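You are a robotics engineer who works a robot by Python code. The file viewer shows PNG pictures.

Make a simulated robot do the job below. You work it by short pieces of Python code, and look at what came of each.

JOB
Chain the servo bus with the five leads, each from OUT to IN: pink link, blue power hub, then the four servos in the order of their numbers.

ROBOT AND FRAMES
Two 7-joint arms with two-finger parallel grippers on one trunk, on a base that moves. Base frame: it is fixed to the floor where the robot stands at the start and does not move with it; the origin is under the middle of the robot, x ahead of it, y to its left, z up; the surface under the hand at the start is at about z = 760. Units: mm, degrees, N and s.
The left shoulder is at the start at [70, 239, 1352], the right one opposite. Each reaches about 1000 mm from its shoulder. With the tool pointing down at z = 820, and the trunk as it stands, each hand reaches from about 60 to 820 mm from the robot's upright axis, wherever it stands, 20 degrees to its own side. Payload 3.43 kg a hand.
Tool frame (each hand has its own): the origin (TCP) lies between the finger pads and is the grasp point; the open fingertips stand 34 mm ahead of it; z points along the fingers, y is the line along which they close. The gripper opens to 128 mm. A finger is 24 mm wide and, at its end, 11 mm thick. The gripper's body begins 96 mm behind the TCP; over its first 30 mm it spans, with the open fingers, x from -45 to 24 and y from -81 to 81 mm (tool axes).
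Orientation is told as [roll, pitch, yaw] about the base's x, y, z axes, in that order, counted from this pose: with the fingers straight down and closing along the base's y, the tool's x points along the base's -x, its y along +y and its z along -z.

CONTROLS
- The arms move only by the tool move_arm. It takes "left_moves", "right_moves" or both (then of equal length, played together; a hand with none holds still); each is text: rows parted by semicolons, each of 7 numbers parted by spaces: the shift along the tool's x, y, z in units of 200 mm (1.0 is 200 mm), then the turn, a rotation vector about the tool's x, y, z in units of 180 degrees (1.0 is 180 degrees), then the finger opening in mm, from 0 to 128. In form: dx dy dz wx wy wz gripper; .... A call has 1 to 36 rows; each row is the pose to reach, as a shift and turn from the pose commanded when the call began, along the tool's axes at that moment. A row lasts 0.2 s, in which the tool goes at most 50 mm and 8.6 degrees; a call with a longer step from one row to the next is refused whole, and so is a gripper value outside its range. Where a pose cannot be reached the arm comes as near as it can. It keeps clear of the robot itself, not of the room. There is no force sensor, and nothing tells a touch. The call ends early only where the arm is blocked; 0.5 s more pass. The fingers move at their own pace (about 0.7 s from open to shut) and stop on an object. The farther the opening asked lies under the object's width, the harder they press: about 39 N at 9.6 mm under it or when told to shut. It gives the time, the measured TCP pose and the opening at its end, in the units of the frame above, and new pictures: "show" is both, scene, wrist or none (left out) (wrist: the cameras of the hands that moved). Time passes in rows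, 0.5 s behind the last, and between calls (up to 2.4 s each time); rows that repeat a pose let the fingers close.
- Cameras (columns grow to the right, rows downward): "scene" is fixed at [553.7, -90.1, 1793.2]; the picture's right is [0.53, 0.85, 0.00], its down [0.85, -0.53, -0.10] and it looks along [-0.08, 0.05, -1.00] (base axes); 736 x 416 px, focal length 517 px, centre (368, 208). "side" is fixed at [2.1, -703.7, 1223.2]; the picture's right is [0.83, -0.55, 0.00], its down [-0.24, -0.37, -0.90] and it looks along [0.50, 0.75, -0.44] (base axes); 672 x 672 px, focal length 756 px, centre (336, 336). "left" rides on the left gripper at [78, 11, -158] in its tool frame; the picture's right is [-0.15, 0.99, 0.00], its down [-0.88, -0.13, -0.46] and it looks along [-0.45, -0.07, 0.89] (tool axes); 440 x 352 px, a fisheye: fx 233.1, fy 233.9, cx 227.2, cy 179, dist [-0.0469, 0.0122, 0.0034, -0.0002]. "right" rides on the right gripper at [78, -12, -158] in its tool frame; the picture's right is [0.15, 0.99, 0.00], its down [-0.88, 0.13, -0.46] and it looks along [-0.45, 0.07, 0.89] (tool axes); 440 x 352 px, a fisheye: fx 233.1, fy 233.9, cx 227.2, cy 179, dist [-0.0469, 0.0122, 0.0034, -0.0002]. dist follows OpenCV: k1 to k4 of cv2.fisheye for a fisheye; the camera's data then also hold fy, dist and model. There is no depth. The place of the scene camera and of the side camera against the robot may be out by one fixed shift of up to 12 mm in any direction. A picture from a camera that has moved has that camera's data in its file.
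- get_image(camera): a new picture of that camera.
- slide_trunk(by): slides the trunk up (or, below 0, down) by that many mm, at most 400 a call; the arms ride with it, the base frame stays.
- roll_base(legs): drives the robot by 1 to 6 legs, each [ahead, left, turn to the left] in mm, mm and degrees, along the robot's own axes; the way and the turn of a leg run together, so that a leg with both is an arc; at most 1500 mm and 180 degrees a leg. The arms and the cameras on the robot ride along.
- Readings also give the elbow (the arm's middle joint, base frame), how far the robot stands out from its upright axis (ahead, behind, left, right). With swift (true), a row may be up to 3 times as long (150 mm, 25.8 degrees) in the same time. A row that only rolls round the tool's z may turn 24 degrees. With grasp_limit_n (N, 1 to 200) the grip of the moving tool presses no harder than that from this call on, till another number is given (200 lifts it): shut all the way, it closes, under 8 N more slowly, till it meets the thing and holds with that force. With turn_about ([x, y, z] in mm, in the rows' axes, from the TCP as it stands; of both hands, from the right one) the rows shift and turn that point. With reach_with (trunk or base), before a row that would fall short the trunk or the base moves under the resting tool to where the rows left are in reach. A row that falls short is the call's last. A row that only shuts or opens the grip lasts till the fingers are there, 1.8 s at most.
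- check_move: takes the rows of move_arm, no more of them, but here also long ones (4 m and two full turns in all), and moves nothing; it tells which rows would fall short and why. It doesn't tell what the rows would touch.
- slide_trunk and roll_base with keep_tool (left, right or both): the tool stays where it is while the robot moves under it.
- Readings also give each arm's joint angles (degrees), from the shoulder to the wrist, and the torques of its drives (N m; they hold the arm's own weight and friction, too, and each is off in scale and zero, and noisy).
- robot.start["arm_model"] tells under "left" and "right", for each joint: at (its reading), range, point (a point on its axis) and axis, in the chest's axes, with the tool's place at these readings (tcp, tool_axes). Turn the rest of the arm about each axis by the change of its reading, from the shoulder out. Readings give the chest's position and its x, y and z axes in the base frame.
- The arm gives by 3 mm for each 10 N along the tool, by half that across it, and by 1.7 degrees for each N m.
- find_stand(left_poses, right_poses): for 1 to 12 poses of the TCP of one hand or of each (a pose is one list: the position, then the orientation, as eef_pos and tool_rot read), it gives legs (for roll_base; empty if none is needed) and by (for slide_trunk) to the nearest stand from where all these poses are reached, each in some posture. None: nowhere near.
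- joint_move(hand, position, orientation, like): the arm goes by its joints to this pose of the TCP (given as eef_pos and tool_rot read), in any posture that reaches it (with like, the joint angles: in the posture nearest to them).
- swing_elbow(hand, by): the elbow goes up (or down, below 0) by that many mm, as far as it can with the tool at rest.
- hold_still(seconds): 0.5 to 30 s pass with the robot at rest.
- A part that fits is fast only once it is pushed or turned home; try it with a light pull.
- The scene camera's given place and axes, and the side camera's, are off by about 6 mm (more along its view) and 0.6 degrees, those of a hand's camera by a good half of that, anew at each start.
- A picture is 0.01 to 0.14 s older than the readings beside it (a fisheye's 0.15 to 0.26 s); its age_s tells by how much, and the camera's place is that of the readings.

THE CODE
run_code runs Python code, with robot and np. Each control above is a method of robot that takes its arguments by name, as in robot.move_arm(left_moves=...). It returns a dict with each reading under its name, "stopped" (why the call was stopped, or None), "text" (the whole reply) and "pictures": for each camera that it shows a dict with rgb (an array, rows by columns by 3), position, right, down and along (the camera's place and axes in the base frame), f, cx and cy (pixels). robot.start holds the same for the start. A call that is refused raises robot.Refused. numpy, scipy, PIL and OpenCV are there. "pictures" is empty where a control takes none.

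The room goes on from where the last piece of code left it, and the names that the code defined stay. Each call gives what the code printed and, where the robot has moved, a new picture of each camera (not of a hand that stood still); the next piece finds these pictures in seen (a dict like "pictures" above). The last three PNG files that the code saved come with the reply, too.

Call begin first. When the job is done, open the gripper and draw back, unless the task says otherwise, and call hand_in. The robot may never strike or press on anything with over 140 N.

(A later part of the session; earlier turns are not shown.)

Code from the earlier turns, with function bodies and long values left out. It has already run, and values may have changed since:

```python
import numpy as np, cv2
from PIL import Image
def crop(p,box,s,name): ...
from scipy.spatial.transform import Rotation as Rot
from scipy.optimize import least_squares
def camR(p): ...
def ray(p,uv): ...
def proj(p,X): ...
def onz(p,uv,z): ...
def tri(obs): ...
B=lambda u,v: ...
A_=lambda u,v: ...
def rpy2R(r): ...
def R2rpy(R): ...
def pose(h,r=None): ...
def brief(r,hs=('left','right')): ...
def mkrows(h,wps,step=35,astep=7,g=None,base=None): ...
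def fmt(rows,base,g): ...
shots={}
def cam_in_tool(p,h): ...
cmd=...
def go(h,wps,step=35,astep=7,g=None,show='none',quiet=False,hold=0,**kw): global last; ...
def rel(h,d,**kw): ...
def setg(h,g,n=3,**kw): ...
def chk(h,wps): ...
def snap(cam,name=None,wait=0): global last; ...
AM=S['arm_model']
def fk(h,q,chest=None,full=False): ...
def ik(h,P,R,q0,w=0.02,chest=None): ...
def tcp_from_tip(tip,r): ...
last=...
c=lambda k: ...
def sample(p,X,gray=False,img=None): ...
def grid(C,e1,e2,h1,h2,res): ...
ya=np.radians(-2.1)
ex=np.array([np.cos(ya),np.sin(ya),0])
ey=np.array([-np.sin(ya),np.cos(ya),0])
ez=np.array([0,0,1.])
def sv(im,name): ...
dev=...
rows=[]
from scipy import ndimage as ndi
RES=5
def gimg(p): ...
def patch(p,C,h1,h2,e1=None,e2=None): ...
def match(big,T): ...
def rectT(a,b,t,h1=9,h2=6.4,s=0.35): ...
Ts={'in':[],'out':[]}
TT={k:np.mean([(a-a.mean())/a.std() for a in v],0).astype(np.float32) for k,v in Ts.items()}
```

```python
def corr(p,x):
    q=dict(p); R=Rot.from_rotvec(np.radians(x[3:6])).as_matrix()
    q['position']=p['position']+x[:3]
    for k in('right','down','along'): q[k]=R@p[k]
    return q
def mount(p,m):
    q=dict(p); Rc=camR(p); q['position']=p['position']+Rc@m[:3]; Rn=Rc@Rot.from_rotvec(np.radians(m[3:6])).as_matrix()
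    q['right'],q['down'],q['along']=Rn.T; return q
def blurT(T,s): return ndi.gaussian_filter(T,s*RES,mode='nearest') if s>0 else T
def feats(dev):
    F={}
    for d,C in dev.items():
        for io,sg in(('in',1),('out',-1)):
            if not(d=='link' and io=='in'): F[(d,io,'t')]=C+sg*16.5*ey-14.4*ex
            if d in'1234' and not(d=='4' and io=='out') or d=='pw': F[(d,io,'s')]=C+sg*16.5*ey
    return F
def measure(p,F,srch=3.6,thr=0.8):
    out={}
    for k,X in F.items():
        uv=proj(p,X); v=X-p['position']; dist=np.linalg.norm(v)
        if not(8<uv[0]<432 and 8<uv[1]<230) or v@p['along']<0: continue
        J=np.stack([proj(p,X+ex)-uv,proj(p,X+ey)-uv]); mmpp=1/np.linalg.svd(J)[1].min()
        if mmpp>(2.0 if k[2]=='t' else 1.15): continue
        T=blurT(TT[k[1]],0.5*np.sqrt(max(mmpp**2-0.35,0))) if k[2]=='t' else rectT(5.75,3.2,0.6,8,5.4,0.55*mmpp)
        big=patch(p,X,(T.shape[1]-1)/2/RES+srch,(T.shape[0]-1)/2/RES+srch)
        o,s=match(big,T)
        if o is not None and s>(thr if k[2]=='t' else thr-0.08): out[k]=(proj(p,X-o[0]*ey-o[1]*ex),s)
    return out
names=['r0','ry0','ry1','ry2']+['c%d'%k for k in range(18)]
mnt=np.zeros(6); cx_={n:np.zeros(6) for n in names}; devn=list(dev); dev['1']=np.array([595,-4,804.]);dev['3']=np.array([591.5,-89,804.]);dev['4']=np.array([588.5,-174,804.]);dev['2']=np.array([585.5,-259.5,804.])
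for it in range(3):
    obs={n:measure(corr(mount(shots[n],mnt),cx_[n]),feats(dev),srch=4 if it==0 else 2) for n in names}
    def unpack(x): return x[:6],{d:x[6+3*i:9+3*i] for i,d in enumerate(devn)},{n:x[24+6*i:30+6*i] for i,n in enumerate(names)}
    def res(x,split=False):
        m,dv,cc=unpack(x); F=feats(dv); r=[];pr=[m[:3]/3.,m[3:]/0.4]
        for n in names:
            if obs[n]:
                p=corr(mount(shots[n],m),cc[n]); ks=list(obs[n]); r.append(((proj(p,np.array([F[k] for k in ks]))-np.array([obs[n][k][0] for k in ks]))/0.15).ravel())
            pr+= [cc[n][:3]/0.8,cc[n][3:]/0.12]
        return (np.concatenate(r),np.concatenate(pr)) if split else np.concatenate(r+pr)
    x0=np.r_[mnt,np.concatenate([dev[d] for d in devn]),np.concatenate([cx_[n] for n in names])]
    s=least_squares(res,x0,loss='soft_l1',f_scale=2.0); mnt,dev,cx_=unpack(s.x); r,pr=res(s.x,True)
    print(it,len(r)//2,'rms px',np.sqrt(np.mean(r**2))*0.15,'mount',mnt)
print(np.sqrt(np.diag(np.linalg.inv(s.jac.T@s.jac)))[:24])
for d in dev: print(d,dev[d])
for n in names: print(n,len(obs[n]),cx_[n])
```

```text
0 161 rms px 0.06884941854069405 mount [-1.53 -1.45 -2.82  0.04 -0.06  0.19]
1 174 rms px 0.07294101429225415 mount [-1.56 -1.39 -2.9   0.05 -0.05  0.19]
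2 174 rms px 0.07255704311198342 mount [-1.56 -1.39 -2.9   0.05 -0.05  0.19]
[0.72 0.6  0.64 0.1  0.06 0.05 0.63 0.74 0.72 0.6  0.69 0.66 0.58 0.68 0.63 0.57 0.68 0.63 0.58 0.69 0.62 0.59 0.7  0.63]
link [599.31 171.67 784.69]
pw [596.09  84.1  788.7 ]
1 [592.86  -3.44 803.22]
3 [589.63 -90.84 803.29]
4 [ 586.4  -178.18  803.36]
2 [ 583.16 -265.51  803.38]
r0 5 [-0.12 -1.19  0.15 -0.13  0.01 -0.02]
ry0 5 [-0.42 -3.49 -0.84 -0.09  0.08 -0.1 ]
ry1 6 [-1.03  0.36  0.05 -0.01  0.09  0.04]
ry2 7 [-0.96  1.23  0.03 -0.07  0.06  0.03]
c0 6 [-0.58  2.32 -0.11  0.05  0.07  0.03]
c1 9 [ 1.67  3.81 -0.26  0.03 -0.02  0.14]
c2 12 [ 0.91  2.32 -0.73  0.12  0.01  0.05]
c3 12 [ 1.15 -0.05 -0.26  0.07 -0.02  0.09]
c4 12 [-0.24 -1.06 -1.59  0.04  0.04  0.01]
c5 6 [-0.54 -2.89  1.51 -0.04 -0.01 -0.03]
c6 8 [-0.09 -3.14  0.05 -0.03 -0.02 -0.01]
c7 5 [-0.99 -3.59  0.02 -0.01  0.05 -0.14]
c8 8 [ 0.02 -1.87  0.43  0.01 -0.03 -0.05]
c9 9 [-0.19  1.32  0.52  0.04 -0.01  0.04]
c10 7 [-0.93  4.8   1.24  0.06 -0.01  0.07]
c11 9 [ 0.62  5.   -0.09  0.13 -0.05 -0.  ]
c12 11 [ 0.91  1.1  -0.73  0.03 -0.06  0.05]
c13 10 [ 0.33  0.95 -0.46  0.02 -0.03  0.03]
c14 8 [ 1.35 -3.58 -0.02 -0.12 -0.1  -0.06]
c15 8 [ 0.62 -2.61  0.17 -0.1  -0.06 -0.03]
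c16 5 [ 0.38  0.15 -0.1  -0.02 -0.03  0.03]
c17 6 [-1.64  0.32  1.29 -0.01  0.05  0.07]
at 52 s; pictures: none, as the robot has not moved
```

```python
HS,TO=16.0,14.0
def feats(dev,hs=None,to=None):
    hs=hs or HS; to=to or TO; F={}
    for d,C in dev.items():
        for io,sg in(('in',1),('out',-1)):
            if not(d=='link' and io=='in'): F[(d,io,'t')]=C+sg*hs*ey-to*ex
            if d in'1234' and not(d=='4' and io=='out') or d=='pw': F[(d,io,'s')]=C+sg*hs*ey
    return F
def unpack(x): return x[:6],{d:x[6+3*i:9+3*i] for i,d in enumerate(devn)},{n:x[24+6*i:30+6*i] for i,n in enumerate(names)},x[-2:]
def res(x,split=False):
    m,dv,cc,ht=unpack(x); F=feats(dv,*ht); r=[];pr=[m[:3]/3.,m[3:]/0.4]
    for n in names:
        if obs[n]:
            p=corr(mount(shots[n],m),cc[n]); ks=list(obs[n]); r.append(((proj(p,np.array([F[k] for k in ks]))-np.array([obs[n][k][0] for k in ks]))/0.1).ravel())
        pr+= [cc[n][:3]/0.7,cc[n][3:]/0.12]
    return (np.concatenate(r),np.concatenate(pr)) if split else np.concatenate(r+pr)
x0=np.r_[mnt,np.concatenate([dev[d] for d in devn]),np.concatenate([cx_[n] for n in names]),16,14]
s=least_squares(res,x0,loss='soft_l1',f_scale=2.0,x_scale='jac'); mnt,dev,cx_,(HS,TO)=unpack(s.x); r,pr=res(s.x,True)
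print(len(r)//2,'rms px',np.sqrt(np.mean(r**2))*0.1,'mount',mnt,HS,TO)
print(np.sqrt(np.diag(np.linalg.inv(s.jac.T@s.jac)))[:24])
for d in dev: print(d,dev[d])
for n in names:
    p=corr(mount(shots[n],mnt),cx_[n]); out=''
    for key in('tcp','cmd'):
        if key in shots[n]:
            P,R=shots[n][key]; out+=' %s %s'%(key,R.T@(p['position']-P))
    print(n,len(obs[n]),cx_[n],out)
```

```text
174 rms px 0.06211703039309499 mount [-1.12  1.12  1.65  0.1  -0.01  0.2 ] 16.036432020558717 13.964183556591603
[0.58 0.51 0.61 0.09 0.05 0.04 0.54 0.69 0.63 0.52 0.6  0.59 0.5  0.56 0.56 0.5  0.56 0.56 0.5  0.58 0.56 0.51 0.64 0.56]
link [600.57 165.27 789.31]
pw [597.46  80.1  793.22]
1 [594.38  -5.07 807.33]
3 [591.27 -90.21 807.35]
4 [ 588.16 -175.32  807.37]
2 [ 585.03 -260.4   807.37]
r0 5 [ 0.65  0.02  0.2  -0.08 -0.09  0.01]  tcp [  76.14  -12.56 -158.32]
ry0 5 [ 0.34 -2.93 -0.68 -0.05 -0.01 -0.07]  tcp [  75.35  -14.88 -159.02]
ry1 6 [-0.27  0.29  0.34 -0.01  0.02  0.07]  tcp [  76.05  -11.57 -157.84]
ry2 7 [-0.21  0.9   0.15 -0.17 -0.03  0.02]  tcp [  76.6   -12.66 -158.05]
c0 6 [ 0.2   1.16 -0.01 -0.05 -0.02  0.01]  tcp [  77.69  -12.4  -158.29] cmd [  76.29  -11.61 -159.09]
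c1 9 [ 0.86 -0.26 -0.03 -0.01  0.01  0.11]  tcp [  75.59  -11.36 -158.66] cmd [  77.78  -13.52 -159.15]
c2 12 [ 0.27 -0.16 -0.45  0.09  0.09  0.  ]  tcp [  76.65  -12.95 -159.85] cmd [  77.22  -11.81 -159.41]
c3 12 [ 0.36 -0.69  0.03  0.07  0.02  0.08]  tcp [  74.27  -12.98 -158.27] cmd [  76.04  -14.25 -158.05]
c4 12 [-0.98 -0.05 -1.34  0.06  0.1   0.  ]  tcp [  75.4   -13.54 -158.19] cmd [  75.4   -13.54 -158.19]
c5 6 [-0.34  0.41  0.69  0.05 -0.    0.02]  tcp [  75.29  -11.65 -157.48] cmd [  74.15  -11.35 -158.84]
c6 8 [-0.7   0.29 -0.    0.08  0.02  0.04]  tcp [  75.78  -14.37 -157.64] cmd [  76.46  -11.17 -158.85]
c7 5 [-0.15  0.06 -0.3   0.06  0.03 -0.1 ]  tcp [  75.58  -12.12 -159.25] cmd [  76.53  -12.2  -157.39]
c8 8 [ 0.68 -1.12  0.2   0.03 -0.06 -0.04]  tcp [  76.84  -14.35 -158.88] cmd [  75.82  -12.78 -157.71]
c9 9 [ 0.55 -0.74  0.26 -0.02 -0.04 -0.01]  tcp [  75.9   -12.57 -158.04] cmd [  76.39  -11.71 -158.79]
c10 7 [-0.17  0.24  1.02  0.01 -0.05  0.02]  tcp [  75.44  -11.6  -160.2 ] cmd [  76.55  -11.42 -158.48]
c11 9 [-0.43  0.38 -0.04  0.04  0.05 -0.03]  tcp [  76.58  -11.48 -159.27] cmd [  76.27  -11.18 -158.36]
c12 11 [-0.31 -0.05 -0.79 -0.07  0.05  0.04]  tcp [  75.    -13.11 -159.47] cmd [  76.05  -12.33 -158.65]
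c13 10 [-0.33  0.96  0.09  0.03  0.04  0.04]  tcp [  77.08  -10.79 -159.99] cmd [  76.05  -12.45 -159.02]
c14 8 [ 0.42 -0.1  -0.15  0.01 -0.04 -0.04]  tcp [  76.02  -12.27 -157.94] cmd [  76.92  -13.76 -157.79]
c15 8 [-0.07 -0.33 -0.11 -0.    0.01 -0.03]  tcp [  76.83  -12.57 -157.75] cmd [  75.58  -12.99 -158.6 ]
c16 5 [-0.19  0.22 -0.19 -0.03  0.03  0.05]  tcp [  76.94  -12.15 -157.66] cmd [  75.51  -12.32 -158.97]
c17 6 [-0.15  0.06  1.05 -0.07 -0.04  0.07]  tcp [  74.81  -12.23 -159.52] cmd [  76.08  -12.19 -159.28]
at 52 s; pictures: none, as the robot has not moved
```

```python
CAMT=np.array([76.1,-12.4,-158.7])
SOCK={(d,io):dev[d]+sg*HS*ey for d in dev for io,sg in(('in',1),('out',-1))}
def mp(n): return corr(mount(shots[n],mnt),cx_.get(n,np.zeros(6)))
X,e=tri([(mp('c0'),np.array([243,39.])),(mp('r0'),np.array([335,61.])),(mp('c17'),np.array([44,146.]))]); print(X,e)
pl=X
go('right',[((540,-20,905),(0,-10,-20))])
for i,yw in enumerate([-40,0,45]):
    R=rpy2R((0,-42,yw)); dirv=np.array([np.cos(np.radians(yw)),np.sin(np.radians(yw)),0])
    camp=np.array([pl[0],pl[1],885])-72*dirv
    P=camp-R@CAMT; print(P)
    go('right',[(P+[0,0,30],R),(P,R)]); snap('right','p%d'%i,0.5); rel('right',(0,0,30),quiet=True)
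def zoom(p,X,half=30,s=10):
    u,v=np.round(proj(p,X)).astype(int); im=cv2.copyMakeBorder(p['rgb'],100,100,100,100,0)[v+100-half:v+100+half,u+100-half:u+100+half]
    return cv2.resize(im,None,fx=s,fy=s,interpolation=cv2.INTER_CUBIC)
sv(np.hstack([zoom(mp('p%d'%i),pl,36,8) for i in range(3)]),'a.png')
```

```text
[419.81 -36.38 768.85] [array([0.29, 0.19]), array([-0.21,  0.42]), array([-0.68,  0.12])]
right cmd [540. -20. 905.] [ -0. -10. -20.] err [ 0.4  1.4 -1.9] [0.13 0.06 0.02] w 128.0 J [54, 17, -77, 103, 46, -100, 98] elb [409, -332, 1108]
[497.29 -85.21 817.98]
right cmd [497.29 -85.21 817.98] [  0. -42. -40.] err [-1.89  1.21  0.52] [-0.24  0.07  0.1 ] w 128.0 J [47, 14, -98, 103, 13, -112, 130] elb [375, -315, 1057]
[510.55 -23.98 817.98]
right cmd [510.55 -23.98 817.98] [  0. -42.   0.] err [-0.85  0.28 -0.68] [-0.22 -0.2  -0.1 ] w 128.0 J [55, 17, -112, 109, 6, -89, 111] elb [406, -336, 1099]
[475.21  36.55 817.98]
right cmd [475.21  36.55 817.98] [  0. -42.  45.] err [-0.61  0.65  0.02] [-0.05 -0.05 -0.07] w 128.0 J [65, 20, -124, 112, 0, -55, 90] elb [437, -360, 1160]
at 64 s; pictures: scene, right, side, a.png
```

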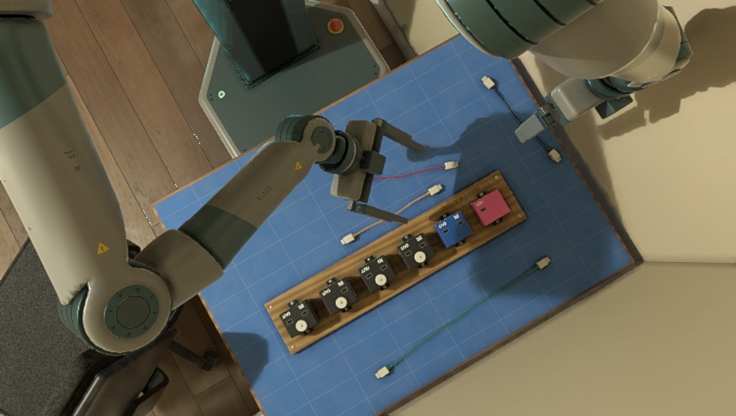

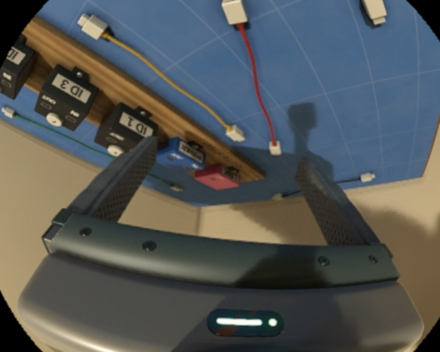

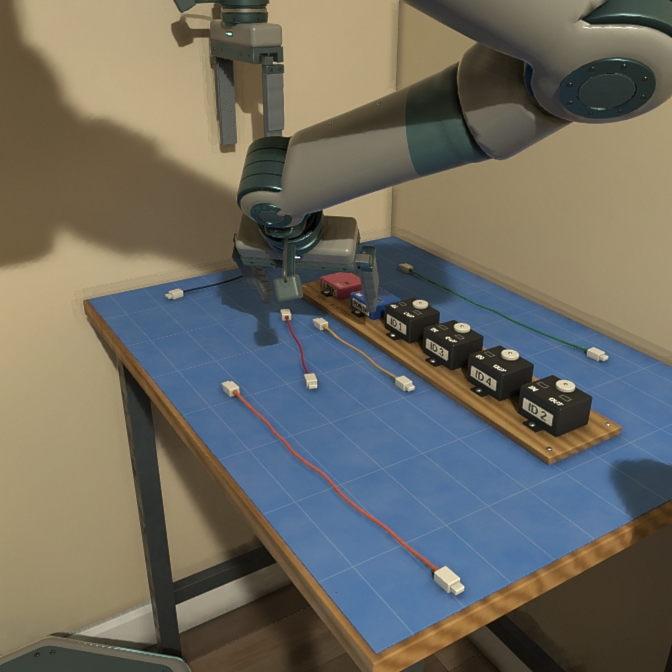

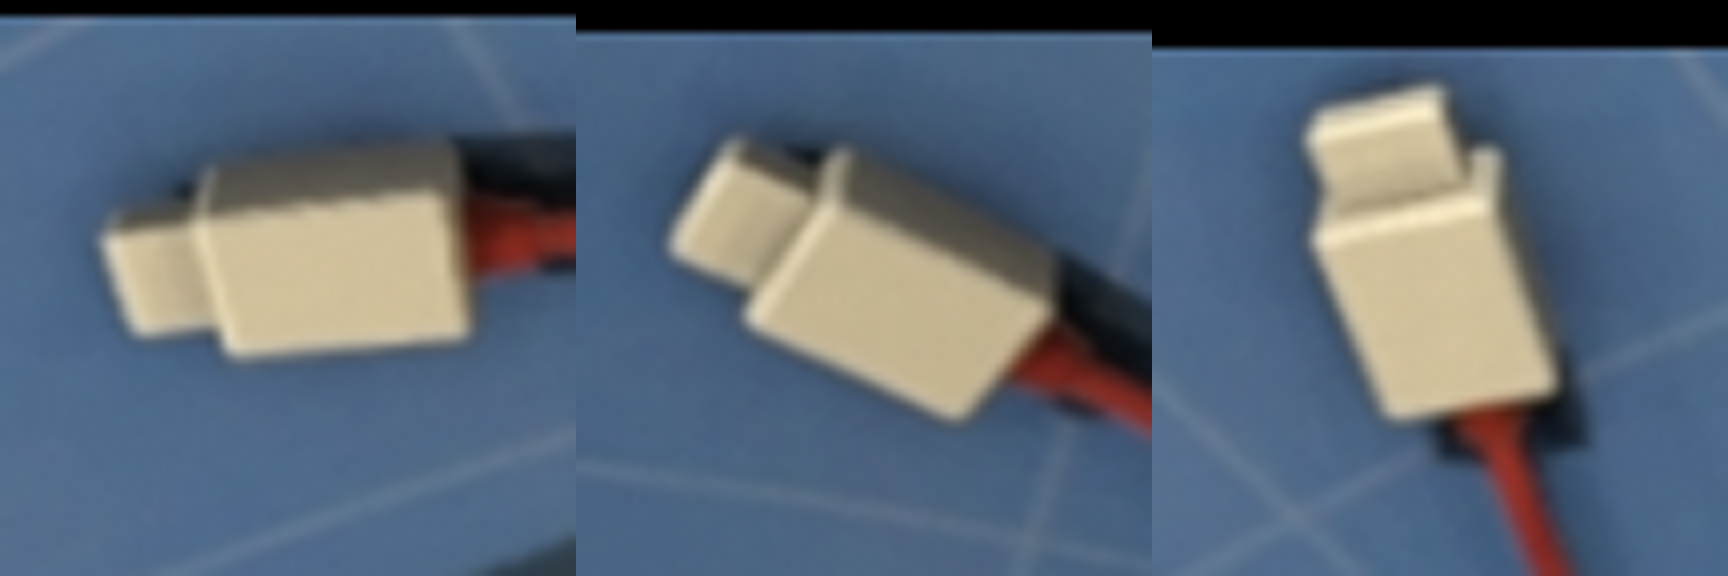

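```python
DIM=np.array([20,14,11,8,10,5.])
def boxfaces(lo,hi):
    out=[]
    for ax in range(3):
        o=[i for i in range(3) if i!=ax]
        for sg,val in((-1,lo[ax]),(1,hi[ax])):
            V=np.zeros((4,3)); V[:,ax]=val; V[:,o[0]]=[lo[o[0]],hi[o[0]],hi[o[0]],lo[o[0]]]; V[:,o[1]]=[lo[o[1]],lo[o[1]],hi[o[1]],hi[o[1]]]
            n=np.zeros(3); n[ax]=sg; out.append((V,n))
    return out
def plugparts(D):
    L,W,T,NL,NW,NT=D
    return [boxfaces([-L-5,-2.3,-2.3],[-L,2.3,2.3]),boxfaces([-L,-W/2,-T/2],[0,W/2,T/2]),boxfaces([0,-NW/2,-NT/2],[NL,NW/2,NT/2])]
# plug pose: O = centre of the shoulder, M columns = nose, width, thickness
def labels(p,O,M,D,box,SS=12):
    u0,v0,w,h=box; lab=np.zeros((h*SS,w*SS),np.uint8); cl=M.T@(p['position']-O); parts=plugparts(D)
    order=[0,1,2] if cl[0]>0 else ([2,1,0] if cl[0]<-D[0] else [0,2,1])
    for k in order:
        for j,(V,n) in enumerate(parts[k]):
            if (cl-V[0])@n<=0: continue
            uv=(proj(p,O+V@M.T)-[u0,v0]+0.5)*SS-0.5
            cv2.fillConvexPoly(lab,np.round(uv*16).astype(np.int32),1 if k==0 else 2+6*(k-1)+j,8,4)
    return lab
def cover(lab,box,ids,sig,SS=12):
    u0,v0,w,h=box
    return np.stack([cv2.GaussianBlur(cv2.resize((lab==i).astype(np.float32),(w,h),interpolation=cv2.INTER_AREA),(0,0),sig) for i in ids],-1)
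class PlugView:
    def __init__(s,p,O,M,D,valid=None,sig=0.55,ring=2.0):
        s.p=p; s.sig=sig; uv=proj(p,O+np.array([[a,b,c_] for a in(-D[0]-5,D[3]) for b in(-8,8) for c_ in(-7,7)])@M.T)
        H,Wd=p['rgb'].shape[:2]; u0,v0=np.maximum(np.floor(uv.min(0)-7).astype(int),0); u1,v1=np.minimum(np.ceil(uv.max(0)+7).astype(int),[Wd,H])
        s.box=(u0,v0,u1-u0,v1-v0); s.im=p['rgb'][v0:v1,u0:u1].astype(np.float32)
        lab=labels(p,O,M,D,s.box); s.ids=[i for i in np.unique(lab) if i>0]
        cv=cover(lab,s.box,s.ids,0.1); tot=cv.sum(-1); dist=ndi.distance_transform_edt(tot<0.5)
        s.use=dist<=ring+0.5
        if 1 in s.ids: s.use&=~(ndi.distance_transform_edt(cv[...,s.ids.index(1)]<0.5)<=2.0)
        out=(dist>ring-0.6).astype(np.float32)
        if valid is not None: s.use&=valid[v0:v1,u0:u1]
        k=lambda a:cv2.GaussianBlur(a,(0,0),1.0,borderType=cv2.BORDER_REPLICATE)
        idx=ndi.distance_transform_edt(out<0.5,return_distances=False,return_indices=True)
        s.bg=k(s.im[idx[0],idx[1]])
    def resid(s,O,M,D,full=False):
        cv=cover(labels(s.p,O,M,D,s.box),s.box,s.ids,s.sig); tot=cv.sum(-1,keepdims=True)
        A=cv[s.use]; y=(s.im-(1-tot)*s.bg)[s.use]
        col=np.linalg.solve(A.T@A+0.3*np.eye(A.shape[1]),A.T@y+0.3*np.array([150,140,115.]))
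        if full: return cv@col+(1-tot)*s.bg
        return (A@col-y).ravel()/8.
def lm(f,x0,steps,it=12,c=2.0):
    x=np.array(x0,float); steps=np.array(steps,float); cost=lambda r:np.sum(np.sqrt(1+(r/c)**2))
    r=f(x); lam=1e-3
    for _ in range(it):
        J=np.stack([(f(x+np.eye(len(x))[i]*steps[i])-f(x-np.eye(len(x))[i]*steps[i]))/(2*steps[i]) for i in range(len(x))],1)
        w=1/np.sqrt(1+(r/c)**2); H=J.T@(J*w[:,None]); g=J.T@(w*r); ok=False
        for k in range(5):
            dx=-np.linalg.solve(H+lam*np.diag(np.diag(H))+1e-9*np.eye(len(x)),g); r2=f(x+dx)
            if cost(r2)<cost(r): x=x+dx; r=r2; lam/=3; ok=True; break
            lam*=8
        if not ok or np.all(np.abs(dx)<0.05*steps): break
    return x,r,H
def flat(yaw):
    a=np.array([np.cos(np.radians(yaw)),np.sin(np.radians(yaw)),0]); return np.stack([a,np.cross(ez,a),ez],1)
def overlay(p,O,M,D=None,half=24,s=12,extra=(),ctr=None):
    D=DIM if D is None else D; ctr=O-5*M[:,0] if ctr is None else ctr
    u,v=np.round(proj(p,ctr)).astype(int); im=zoom(p,ctr,half,s).copy(); cl=M.T@(p['position']-O)
    T=lambda X:np.round(((proj(p,X)-[u-half,v-half]+0.5)*s-0.5)*16).astype(np.int32)
    for part in plugparts(D)[1:]:
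        for V,n in part:
            if (cl-V[0])@n>0: cv2.polylines(im,[T(O+V@M.T)],True,(0,255,0),1,cv2.LINE_AA,4)
    for V in extra: cv2.polylines(im,[T(np.array(V))],True,(255,0,255),1,cv2.LINE_AA,4)
    return im
ps=[mp('p%d'%i) for i in range(3)]
O=pl+flat(248)[:,0]*7-[0,0,3]; yw=248.; D=DIM.copy(); offs=np.zeros((3,2))
def shifted(p,o):
    q=dict(p); q['cx']=p['cx']+o[0]; q['cy']=p['cy']+o[1]; return q
for it in range(4):
    vs=[PlugView(shifted(p,o),O,flat(yw),D,ring=4 if it<2 else 2) for p,o in zip(ps,offs)]
    def f(x):
        r=[]
        for i,v in enumerate(vs):
            v.p=shifted(ps[i],x[10+2*i:12+2*i]); r.append(v.resid(x[:3],flat(x[3]),x[4:10] if it>1 else D))
        return np.concatenate(r+[x[10:]/1.2,(x[4:10]-DIM)/5])
    x,r,H=lm(f,np.r_[O,yw,D,offs.ravel()],[.15]*3+[.6]+[.2]*6+[.2]*6)
    O,yw,D,offs=x[:3],x[3],x[4:10],x[10:].reshape(3,2); print(x,np.sqrt(np.mean(r**2)))
sv(np.hstack([overlay(shifted(p,o),O,flat(yw),D,30,9) for p,o in zip(ps,offs)]),'a.png')
```

```text
[421.39 -43.06 746.73 248.76  20.    14.    11.     8.    10.     5.    -4.92   7.15  -1.69   8.42   1.32   9.22] 1.574711115095085
[419.31 -43.33 746.08 248.71  20.    14.    11.     8.    10.     5.    -2.72   9.72  -1.82  11.5   -1.16  11.52] 1.3461087320268579
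[420.52 -41.29 747.84 248.69  19.02  14.14  10.58   7.94  10.35   5.76  -5.93   8.41  -3.3    8.99  -1.31   7.8 ] 1.059762779696662
[420.82 -40.03 748.91 249.04  18.8   14.06  10.6    7.93  10.33   5.72  -7.65   8.11  -4.96   7.72  -2.04   5.76] 1.0194141968556365
at 64 s; pictures: a.png
```

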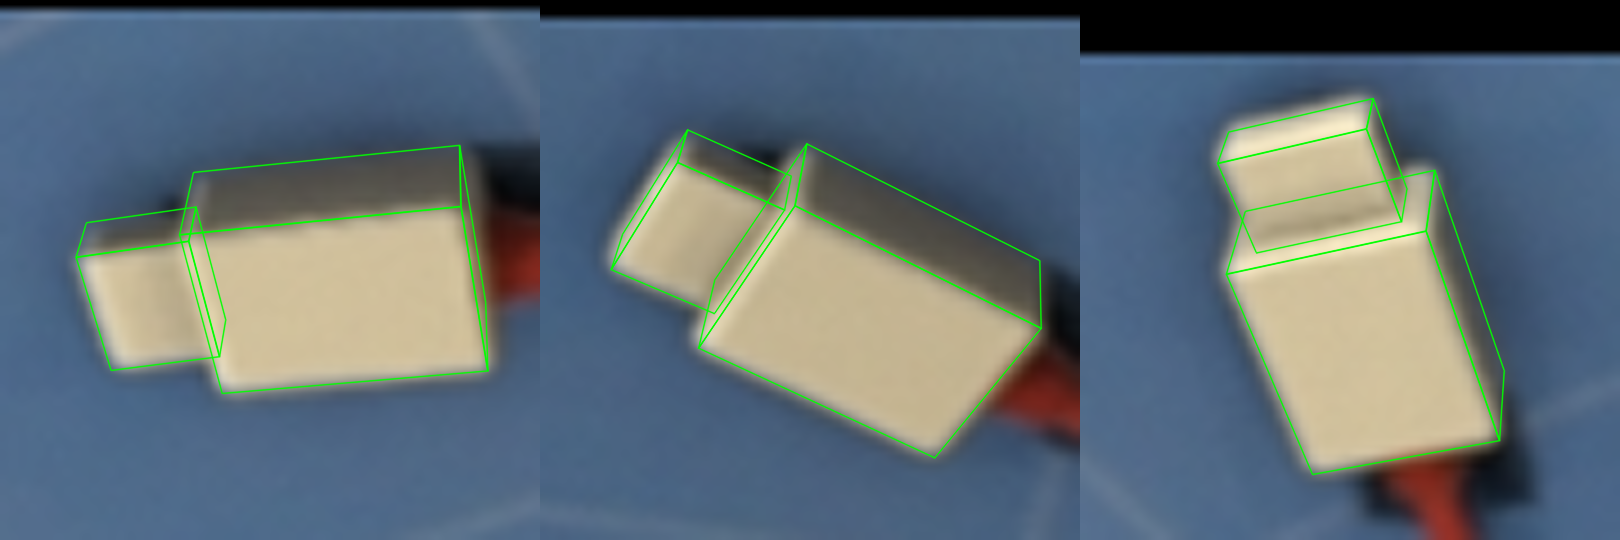

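```python
nm=['p0','p1','p2','c0','r0','c17','ry1','ry2']
ps=[mp(n) for n in nm]
O=pl+flat(248)[:,0]*9-[0,0,3]; yw=249.; D=np.array([17,12.5,9.5,7,9.3,5.]); offs=np.zeros((len(ps),2)); sg=np.array([1.2]*3+[.3]*5)
for it in range(4):
    vs=[PlugView(shifted(p,o),O,flat(yw),D,ring=3.5 if it<2 else 2) for p,o in zip(ps,offs)]
    def f(x):
        r=[]
        for i,v in enumerate(vs):
            v.p=shifted(ps[i],x[10+2*i:12+2*i]); r.append(v.resid(x[:3],flat(x[3]),x[4:10] if it>0 else D))
        return np.concatenate(r+[np.tile((x[10:].reshape(-1,2)/sg[:,None]).ravel(),40),(x[4:10]-D)/5])
    x,r,H=lm(f,np.r_[O,yw,D,offs.ravel()],[.15]*3+[.6]+[.2]*6+[.2]*2*len(ps),it=6)
    O,yw,D,offs=x[:3],x[3],x[4:10],x[10:].reshape(-1,2); print(x,np.sqrt(np.mean(r**2)))
ims=[overlay(shifted(p,o),O,flat(yw),D,28,7) for p,o in zip(ps,offs)]
sv(np.vstack([np.hstack(ims[:4]),np.hstack(ims[4:])]),'a.png')
```

```text
[416.08 -43.47 766.31 248.45  17.    12.5    9.5    7.     9.3    5.    -1.35  -1.6   -0.03   0.05  -2.55  -1.27   0.28   0.17  -0.3   -0.16   0.44  -0.28
  -0.07   0.11   0.28   0.5 ] 1.8308520590702797
[416.14 -43.4  765.5  248.69  18.16  12.81   8.17   6.7    9.38   2.97  -0.72  -0.46   0.5    1.72  -2.82  -0.15   0.04  -0.09   0.05  -0.24   0.19   0.14
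   0.01  -0.11   0.21   0.23] 1.5055259669311272
[416.15 -43.24 765.87 248.27  18.05  12.79   7.94   6.48   9.28   3.66   2.61  -1.05   0.94   1.63  -2.77  -0.33  -0.11  -0.17   0.08  -0.18   0.17   0.19
  -0.06  -0.16   0.05   0.13] 1.1091624434753686
[416.48 -42.89 766.1  248.27  17.7   12.78   8.18   6.76   9.32   4.03   2.41  -1.53   1.01   1.05  -2.4   -0.6   -0.14  -0.29   0.15  -0.17   0.01   0.17
  -0.08  -0.24   0.01   0.02] 1.0587717182286114
at 64 s; pictures: a.png
```

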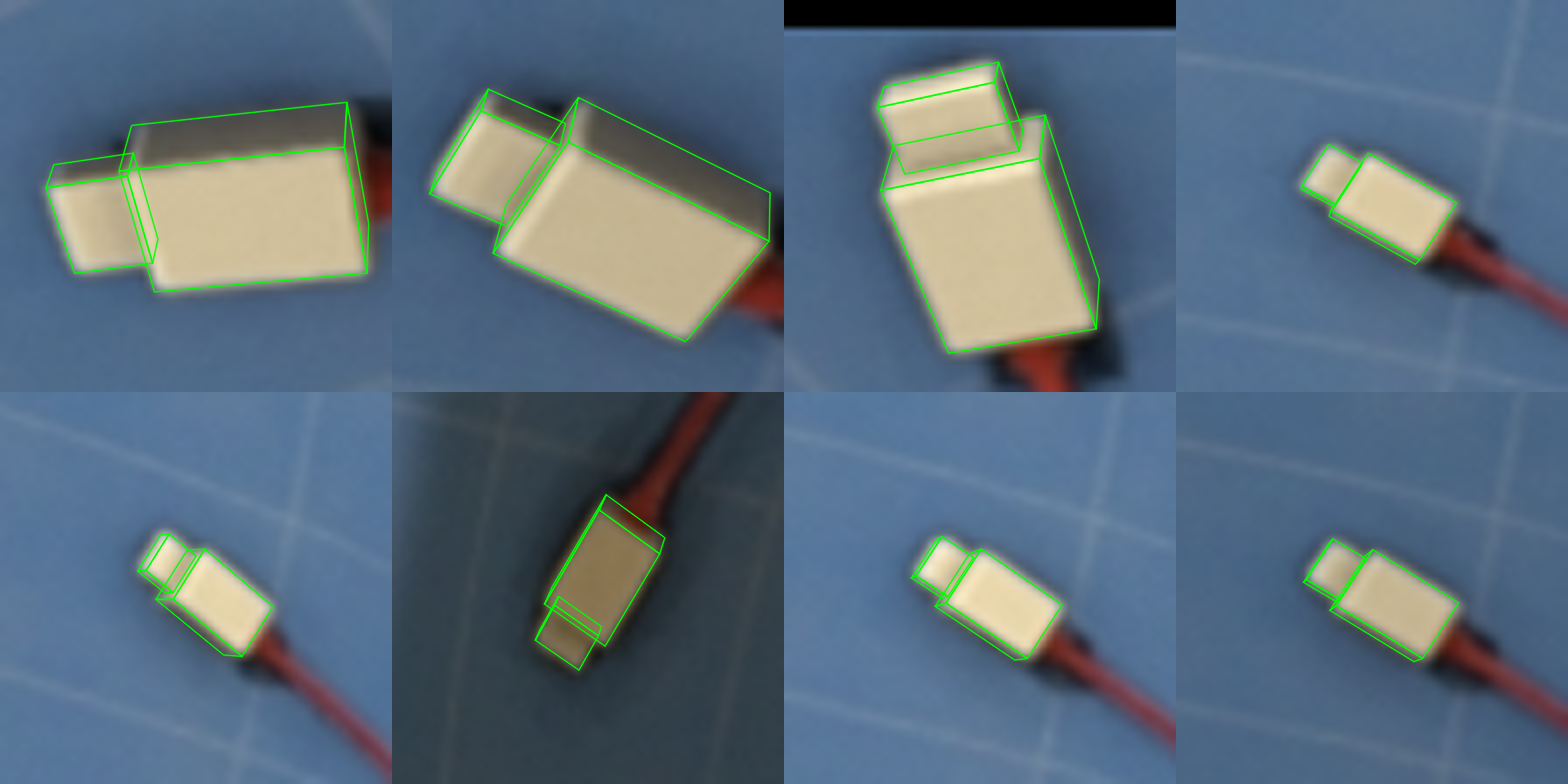

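```python
DIM=np.array([17.5,12.9,9.4,7.0,9.5,4.5]); ZT=760.5
rg=np.array(AM['right']['range'])
def scan(tip,r,dz=0,h='right',n=10,flip=True):
    P=tcp_from_tip(tip,r); ch=np.array([6,-1,1351.+dz]); out=[]
    for j3 in(-60,-95,-130):
        for j7 in(-130,0,130):
            q,e=ik(h,P,r,[55,20,j3,100,30,-70,j7],chest=ch)
            if e<1 and q[5]<0: out.append((np.minimum(q-rg[:,0],rg[:,1]-q).min(),q))
    if not out: return 'none'
    m,q=max(out,key=lambda a:a[0]); return 'm%3.0f %s elb %s'%(m,np.round(q).astype(int).tolist(),np.round(fk(h,q,ch,True)[2][3]).astype(int).tolist())
for dz in(0,-120):
    print('dz',dz)
    for k in[('link','out'),('1','out'),('2','out')]:
        print(' B ins',k,scan(SOCK[k]+[-7,0,11],(0,62,178),dz))
    for pos in[(500,50,768),(700,0,768),(500,-250,768)]:
        for yw in(0,45,90,135,180,225,270,315): print(' B pick',pos,yw,scan(pos,(0,-28,yw),dz))
```

```text
dz 0
 B ins ('link', 'out') m 18 [32, -5, -88, 76, -30, -83, -86] elb [298, -169, 994]
 B ins ('1', 'out') m 35 [25, 17, -78, 101, -33, -80, -95] elb [256, -336, 976]
 B ins ('2', 'out') m 32 [10, 46, -58, 112, -31, -57, -94] elb [145, -528, 1042]
 B pick (500, 50, 768) 0 m 30 [59, 7, -113, 101, 26, -82, 111] elb [433, -262, 1122]
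 B pick (500, 50, 768) 45 m 39 [46, 22, -92, 105, 26, -63, 47] elb [366, -369, 1068]
 B pick (500, 50, 768) 90 m 47 [50, 24, -87, 94, 62, -53, -21] elb [379, -382, 1089]
 B pick (500, 50, 768) 135 m 37 [55, 14, -88, 73, 88, -68, -81] elb [419, -312, 1111]
 B pick (500, 50, 768) 180 m 22 [58, -1, -89, 53, 86, -88, -127] elb [433, -201, 1125]
 B pick (500, 50, 768) 225 m 10 [61, -11, -100, 47, 80, -94, -162] elb [428, -124, 1144]
 B pick (500, 50, 768) 270 m  7 [49, -10, -86, 62, 41, -108, 163] elb [385, -133, 1079]
 B pick (500, 50, 768) 315 m 18 [60, -5, -111, 84, 45, -94, 146] elb [433, -174, 1130]
 B pick (700, 0, 768) 0 m 33 [56, 10, -91, 73, 31, -66, 78] elb [425, -285, 1114]
 B pick (700, 0, 768) 45 m 41 [59, 18, -94, 72, 55, -43, 21] elb [428, -343, 1138]
 B pick (700, 0, 768) 90 m 35 [57, 12, -77, 48, 88, -58, -64] elb [430, -294, 1123]
 B pick (700, 0, 768) 135 none
 B pick (700, 0, 768) 180 none
 B pick (700, 0, 768) 225 none
 B pick (700, 0, 768) 270 none
 B pick (700, 0, 768) 315 m 18 [59, -5, -94, 51, 39, -80, 113] elb [434, -170, 1133]
 B pick (500, -250, 768) 0 m 26 [40, 50, -89, 118, 14, -68, 84] elb [264, -548, 1124]
 B pick (500, -250, 768) 45 m 33 [54, 58, -102, 111, 35, -34, 33] elb [272, -585, 1194]
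 B pick (500, -250, 768) 90 m 49 [55, 55, -96, 95, 92, -41, -60] elb [294, -570, 1192]
 B pick (500, -250, 768) 135 m 47 [57, 44, -92, 80, 100, -68, -107] elb [349, -512, 1171]
 B pick (500, -250, 768) 180 m 31 [61, 33, -96, 73, 91, -84, -139] elb [401, -443, 1167]
 B pick (500, -250, 768) 225 m  8 [69, 25, -113, 81, 83, -84, -164] elb [440, -395, 1198]
 B pick (500, -250, 768) 270 m 11 [51, 29, -89, 96, 44, -103, 161] elb [371, -420, 1104]
 B pick (500, -250, 768) 315 m 26 [67, 33, -121, 111, 33, -83, 145] elb [409, -446, 1187]
dz -120
 B ins ('link', 'out') m 19 [38, -4, -84, 94, -25, -96, -98] elb [333, -179, 897]
 B ins ('1', 'out') m 21 [31, 18, -74, 118, -26, -94, -106] elb [291, -339, 877]
 B ins ('2', 'out') m 14 [17, 52, -56, 130, -18, -69, -103] elb [170, -560, 963]
 B pick (500, 50, 768) 0 m 28 [78, 5, -116, 114, 42, -85, 122] elb [487, -244, 1128]
 B pick (500, 50, 768) 45 m 25 [81, 17, -120, 119, 35, -57, 78] elb [481, -336, 1153]
 B pick (500, 50, 768) 90 m 37 [51, 25, -74, 107, 63, -70, -16] elb [386, -394, 985]
 B pick (500, 50, 768) 135 m 41 [65, 18, -87, 88, 93, -73, -70] elb [448, -343, 1055]
 B pick (500, 50, 768) 180 m 21 [67, 5, -88, 70, 93, -94, -115] elb [465, -242, 1062]
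 B pick (500, 50, 768) 225 m 12 [70, -5, -96, 65, 86, -103, -151] elb [467, -166, 1083]
 B pick (500, 50, 768) 270 none
 B pick (500, 50, 768) 315 m 11 [70, -3, -105, 98, 55, -104, 150] elb [469, -185, 1080]
 B pick (700, 0, 768) 0 m 37 [64, 14, -88, 88, 38, -78, 78] elb [452, -313, 1049]
 B pick (700, 0, 768) 45 m 46 [68, 23, -91, 87, 58, -54, 25] elb [447, -377, 1077]
 B pick (700, 0, 768) 90 m 42 [65, 19, -79, 66, 89, -63, -50] elb [450, -348, 1062]
 B pick (700, 0, 768) 135 m 10 [71, -6, -71, 12, 90, -89, -120] elb [473, -163, 1103]
 B pick (700, 0, 768) 180 none
 B pick (700, 0, 768) 225 none
 B pick (700, 0, 768) 270 m  5 [72, -18, -96, 24, 63, -94, 136] elb [446, -75, 1103]
 B pick (700, 0, 768) 315 m 22 [76, -1, -105, 69, 57, -86, 122] elb [483, -203, 1118]
 B pick (500, -250, 768) 0 m 12 [53, 55, -90, 132, 26, -79, 84] elb [289, -572, 1069]
 B pick (500, -250, 768) 45 m 19 [68, 64, -105, 125, 46, -43, 31] elb [265, -612, 1145]
 B pick (500, -250, 768) 90 m 35 [69, 61, -99, 109, 94, -48, -51] elb [286, -600, 1143]
 B pick (500, -250, 768) 135 m 43 [70, 50, -95, 94, 105, -72, -98] elb [351, -547, 1126]
 B pick (500, -250, 768) 180 m 25 [73, 39, -97, 88, 98, -90, -131] elb [408, -481, 1121]
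 B pick (500, -250, 768) 225 m 13 [78, 31, -108, 94, 88, -93, -159] elb [444, -433, 1144]
 B pick (500, -250, 768) 270 m  4 [63, 33, -91, 110, 58, -111, 168] elb [406, -444, 1059]
 B pick (500, -250, 768) 315 m 18 [78, 36, -118, 126, 44, -92, 145] elb [422, -470, 1142]
at 64 s; pictures: none, as the robot has not moved
```

```python
go('right',[((450,-60,900),(0,-28,60))])
setg('left',0)
for i in range(4):
    r=go('left',[(cmd['left'][0]+[0,-8,45],None)],step=25); print(r['stands out'],r['chest position'])
    if r['stands out'][2]>376: break
```

```text
right cmd [450. -60. 900.] [  0. -28.  60.] err [-0.6  0.1  0. ] [ 0.13 -0.18 -0.25] w 128.0 J [83, 31, -128, 127, 28, -46, 64] elb [444, -436, 1283]
left cmd [526.8 292.8 999.3] [ 0.1  0.1 -0.1] err [-2.1  0.   0.5] [-0.1 -0.1  0.1] w 0.0 J [115, -24, 146, 116, 85, 40, 101] elb [442, 86, 1493]
STOPPED None [ -2.3   8.3 -40.2] [-0.  -0.1  0.1]
time_s: 69.0
left_eef_pos: [524.5, 293.1, 1004.1]
left_tool_rot: [0.1, 0.0, 0.0]
left_gripper_width: 0.0
left_joint angles: [115.4, -23.8, 146.1, 116.4, 84.9, 40.5, 101.7]
left_joint torques: [25.39, 0.55, -4.02, -2.27, -0.14, -0.11, -0.02]
left_elbow: [442.6, 85.6, 1494.6]
left hand out of reach, approached as far as the arm can: row 1 (row 1: the arm would meet the robot's body; short by 18.0 mm
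t=69.0 stop=None
 left P=[524.5, 293.1, 1004.1] rpy=[0.1, 0.0, 0.0] w=0.0 J=[115, -24, 146, 116, 85, 40, 102] elb=[443, 86, 1495]
Traceback (most recent call last):
  File "code20", line 5, in <module>
    r=go('left',[(cmd['left'][0]+[0,-8,45],None)],step=25); print(r['stands out'],r['chest position'])
  File "code6", line 14, in go
    print('STOPPED',r['stopped'],e,er); print(r['text'][:400]); cmd[h]=(Pm,Rm); brief(r,[h]); raise RuntimeError('stopped')
                                                                                              ^^^^^^^^^^^^^^^^^^^^^^^^^^^^^
RuntimeError: stopped
at 69 s; pictures: scene, right, left, side
```

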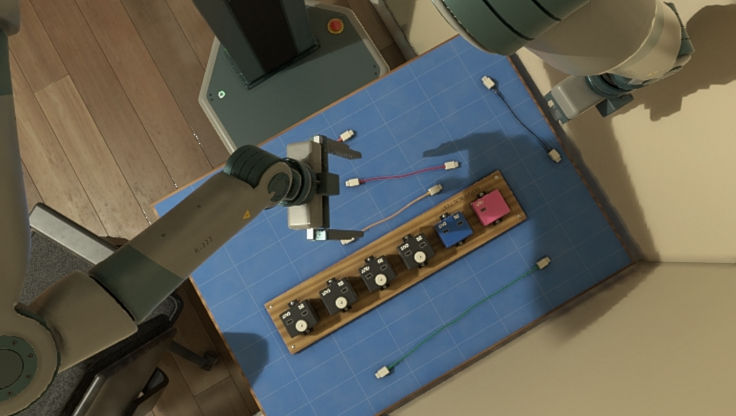

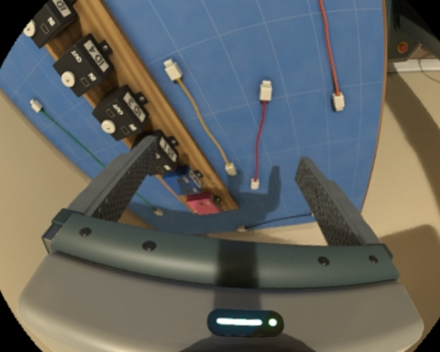

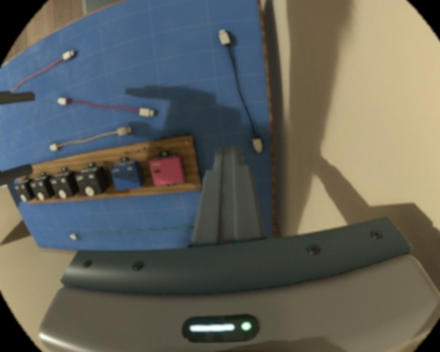

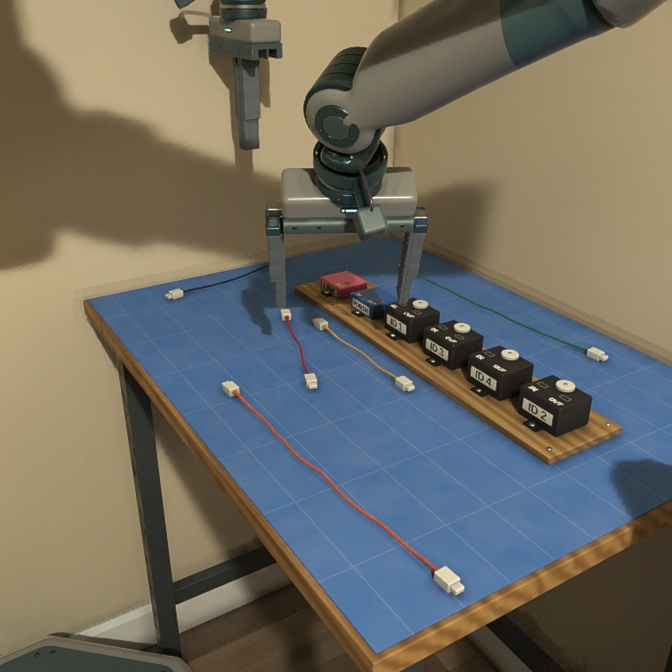

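```python
Pw=cmd['left'][0]+[0,0,236]
wp=[(Pw+[0,-2*k/4,0]+236*rpy2R((0,-15*k,0))[:,2],(0,-15*k,0)) for k in range(1,5)]
print(wp[-1]); r=chk('left',wp)
print(r.keys())
```

```text
(array([ 728.88,  291.1 , 1122.1 ]), (0, -60, 0))
left hand would fall short: row 1, 2, 3, 4 (row 1: the arm would meet the robot's body; short by 26.0 mm and 6.0 degrees; another posture of the arm reaches the last pose; with reach_with the robot looks for a place from which the rows are in reach)
dict_keys(['stopped', 'text', 'left hand would fall short', 'pictures'])
at 69 s; pictures: scene, side
```

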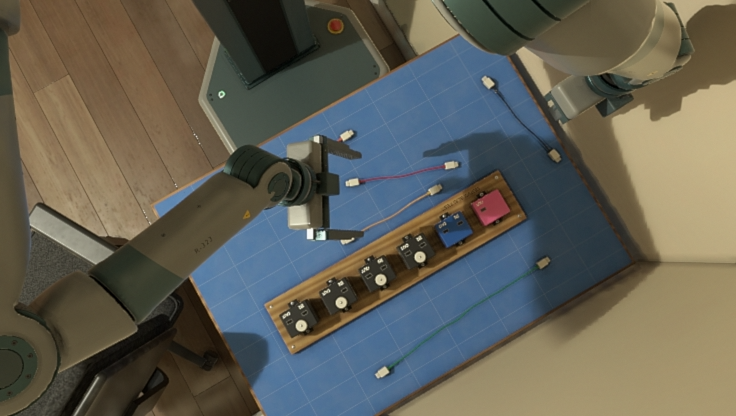

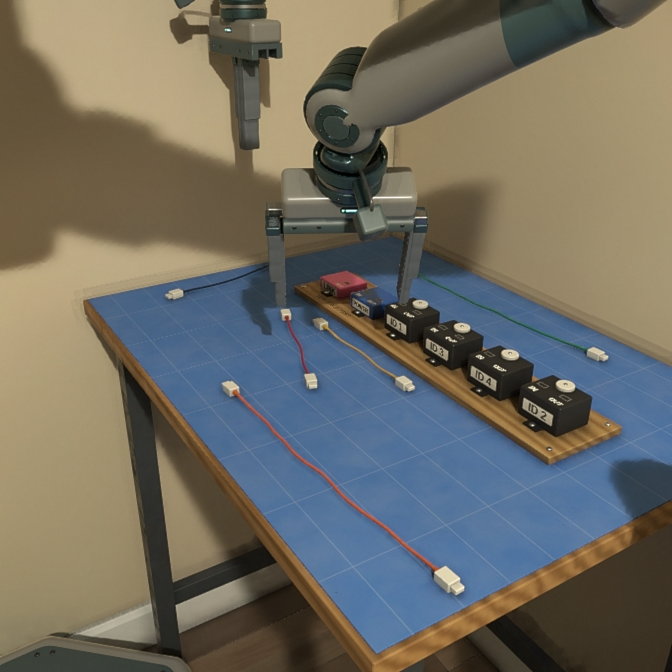

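```python
for dw,pt in[((0,0,0),-60),((0,4,-10),-60),((30,0,0),-45),((40,0,30),0),((80,0,60),0),((120,0,100),0),((0,0,-20),70),((60,0,40),60),((100,0,60),60)]:
    wp=[(Pw+np.array(dw)*k/4+236*rpy2R((0,pt*k/4,0))[:,2],(0,pt*k/4,0)) for k in range(1,5)]
    print(dw,pt,wp[-1][0],end=' '); r=chk('left',wp)
```

```text
(0, 0, 0) -60 [ 728.88  293.1  1122.1 ] left hand would fall short: row 3, 4 (row 3: the arm would meet the robot's body; short by 59.0 mm and 15.0 degrees; another posture of the arm reaches the last pose; with reach_with the robot looks for a place from which the rows are in reach)
(0, 4, -10) -60 [ 728.88  297.1  1112.1 ] every row is in reach
(30, 0, 0) -45 [ 721.38  293.1  1073.22] every row is in reach
(40, 0, 30) 0 [ 564.5  293.1 1034.1] every row is in reach
(80, 0, 60) 0 [ 604.5  293.1 1064.1] every row is in reach
(120, 0, 100) 0 [ 644.5  293.1 1104.1] every row is in reach
(0, 0, -20) 70 [ 302.73  293.1  1139.38] every row is in reach
(60, 0, 40) 60 [ 380.12  293.1  1162.1 ] left hand would fall short: row 1, 2, 3, 4 (row 1: the arm would meet the robot's body; short by 37.0 mm and 12.0 degrees; another posture of the arm reaches the last pose; with reach_with the robot looks for a place from which the rows are in reach)
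(100, 0, 60) 60 [ 420.12  293.1  1182.1 ] left hand would fall short: row 1, 2, 3, 4 (row 1: the arm would meet the robot's body; short by 32.0 mm and 12.0 degrees; another posture of the arm reaches the last pose; with reach_with the robot looks for a place from which the rows are in reach)
at 69 s; pictures: scene, side
```

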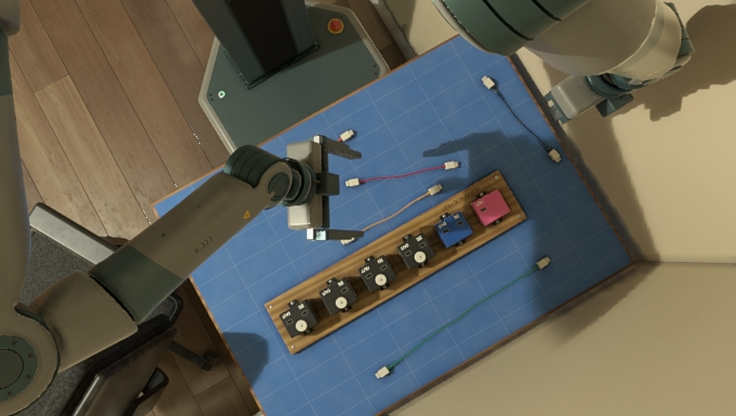

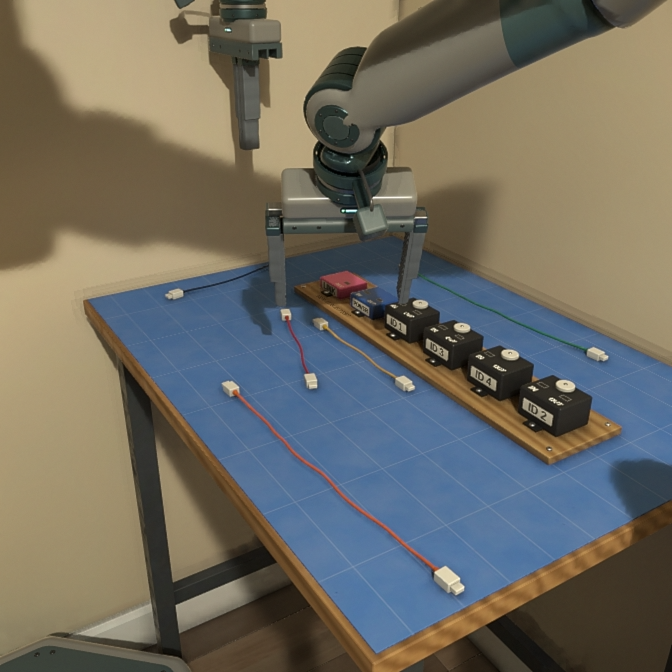

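```python
for i in range(4):
    r=go('left',[(cmd['left'][0]+[32,-1,24],None)],step=20); print(r['stands out'],r['chest position'])
    if r['stands out'][2]>376: break
```

```text
left cmd [ 556.5  292.1 1028.1] [0.1 0.  0. ] err [-0.2  0.6 -1.1] [ 0.   0.1 -0.1] w 0.0 J [117, -23, 146, 111, 76, 41, 111] elb [440, 88, 1512]
[611.0, 299.0, 357.0, 525.0] [5.7, -0.8, 1352.1]
left cmd [ 588.5  291.1 1052.1] [0.1 0.  0. ] err [-0.5 -1.8  0.2] [ 0.   0.1 -0. ] w 0.0 J [119, -22, 146, 106, 67, 43, 120] elb [432, 98, 1527]
[646.0, 299.0, 356.0, 525.0] [5.4, -1.5, 1352.5]
left cmd [ 620.5  290.1 1076.1] [0.1 0.  0. ] err [0.7 1.4 0.1] [ 0.   0.1 -0. ] w 0.0 J [119, -22, 143, 99, 63, 49, 126] elb [435, 95, 1524]
[681.0, 299.0, 354.0, 525.0] [5.6, -1.7, 1352.5]
left cmd [ 652.5  289.1 1100.1] [0.1 0.  0. ] err [-0.2 -0.4  1. ] [ 0.   0.1 -0. ] w 0.0 J [119, -22, 141, 93, 59, 54, 132] elb [438, 98, 1524]
[713.0, 299.0, 353.0, 525.0] [6.7, -0.0, 1351.4]
at 73 s; pictures: scene, left, side
```

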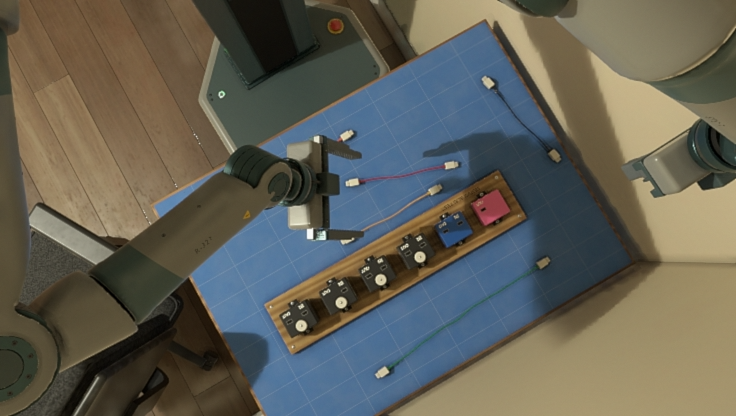

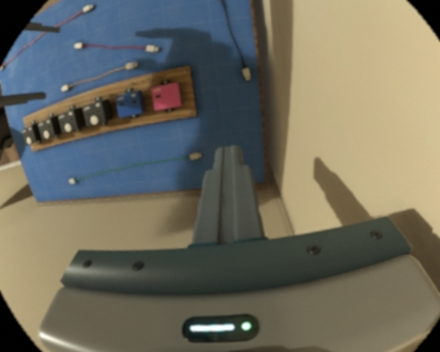

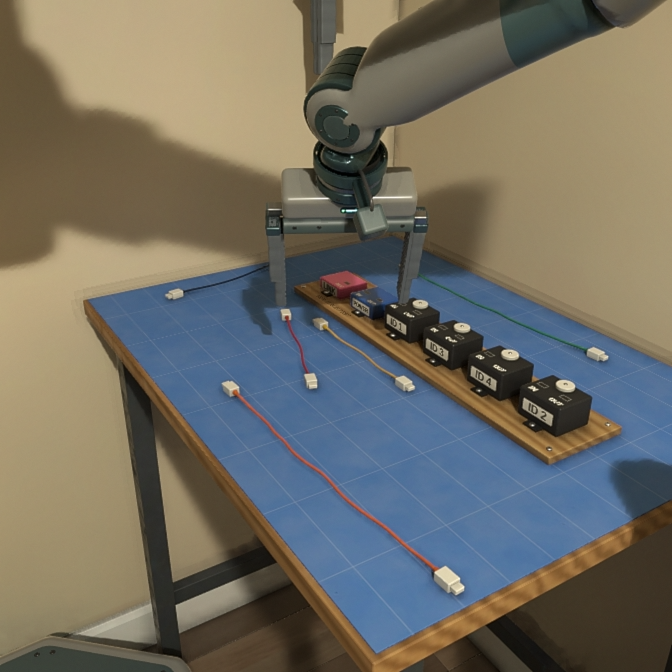

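```python
Rs=[shots[n]['tcp'][1].T@camR(mp(n)) for n in names]
RCT=Rot.from_matrix(Rs).mean().as_matrix(); print(RCT.T, np.degrees((Rot.from_matrix(Rs)*Rot.from_matrix(RCT).inv()).as_rotvec()).std(0))
def toolcam(p):
    q=dict(p); q['position']=CAMT.copy(); q['right'],q['down'],q['along']=RCT.T; return q
def tool_of(p):
    R=camR(p)@RCT.T; return p['position']-R@CAMT,R
def fingerpolys(w):
    out=[]
    for sg in(-1,1):
        y=sg*w/2
        out+=[[(12,y,-10),(12,y,34),(-12,y,34),(-12,y,-10)],[(12,y,34),(12,y+sg*11,34),(12,y+sg*11,20)]]
    return out
go('right',[((420,-120,900),(0,-28,60))])
ims=[]
for w in(128,60,26,13):
    setg('right',w,quiet=True); p=snap('right','f%d'%w,0.5); t=toolcam(p); ww=last['right_gripper_width']; print(ww)
    for sg in((-1,1) if w>30 else (0,)):
        ims.append(overlay(t,np.array([0,0,1000.]),np.eye(3),None,24,11,fingerpolys(ww),ctr=np.array([0,sg*ww/2,30.])))
sv(np.vstack([np.hstack(ims[:3]),np.hstack(ims[3:])]),'a.png')
```

```text
[[ 0.14  0.99 -0.  ]
 [-0.88  0.13 -0.45]
 [-0.45  0.07  0.89]] [0.09 0.08 0.06]
right cmd [ 420. -120.  900.] [  0. -28.  60.] err [ 2.3 -1.2  0.7] [0.13 0.03 0.25] w 128.0 J [78, 43, -126, 132, 26, -46, 55] elb [390, -513, 1266]
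128.0
59.6
25.5
13.5
at 82 s; pictures: scene, right, side, a.png
```

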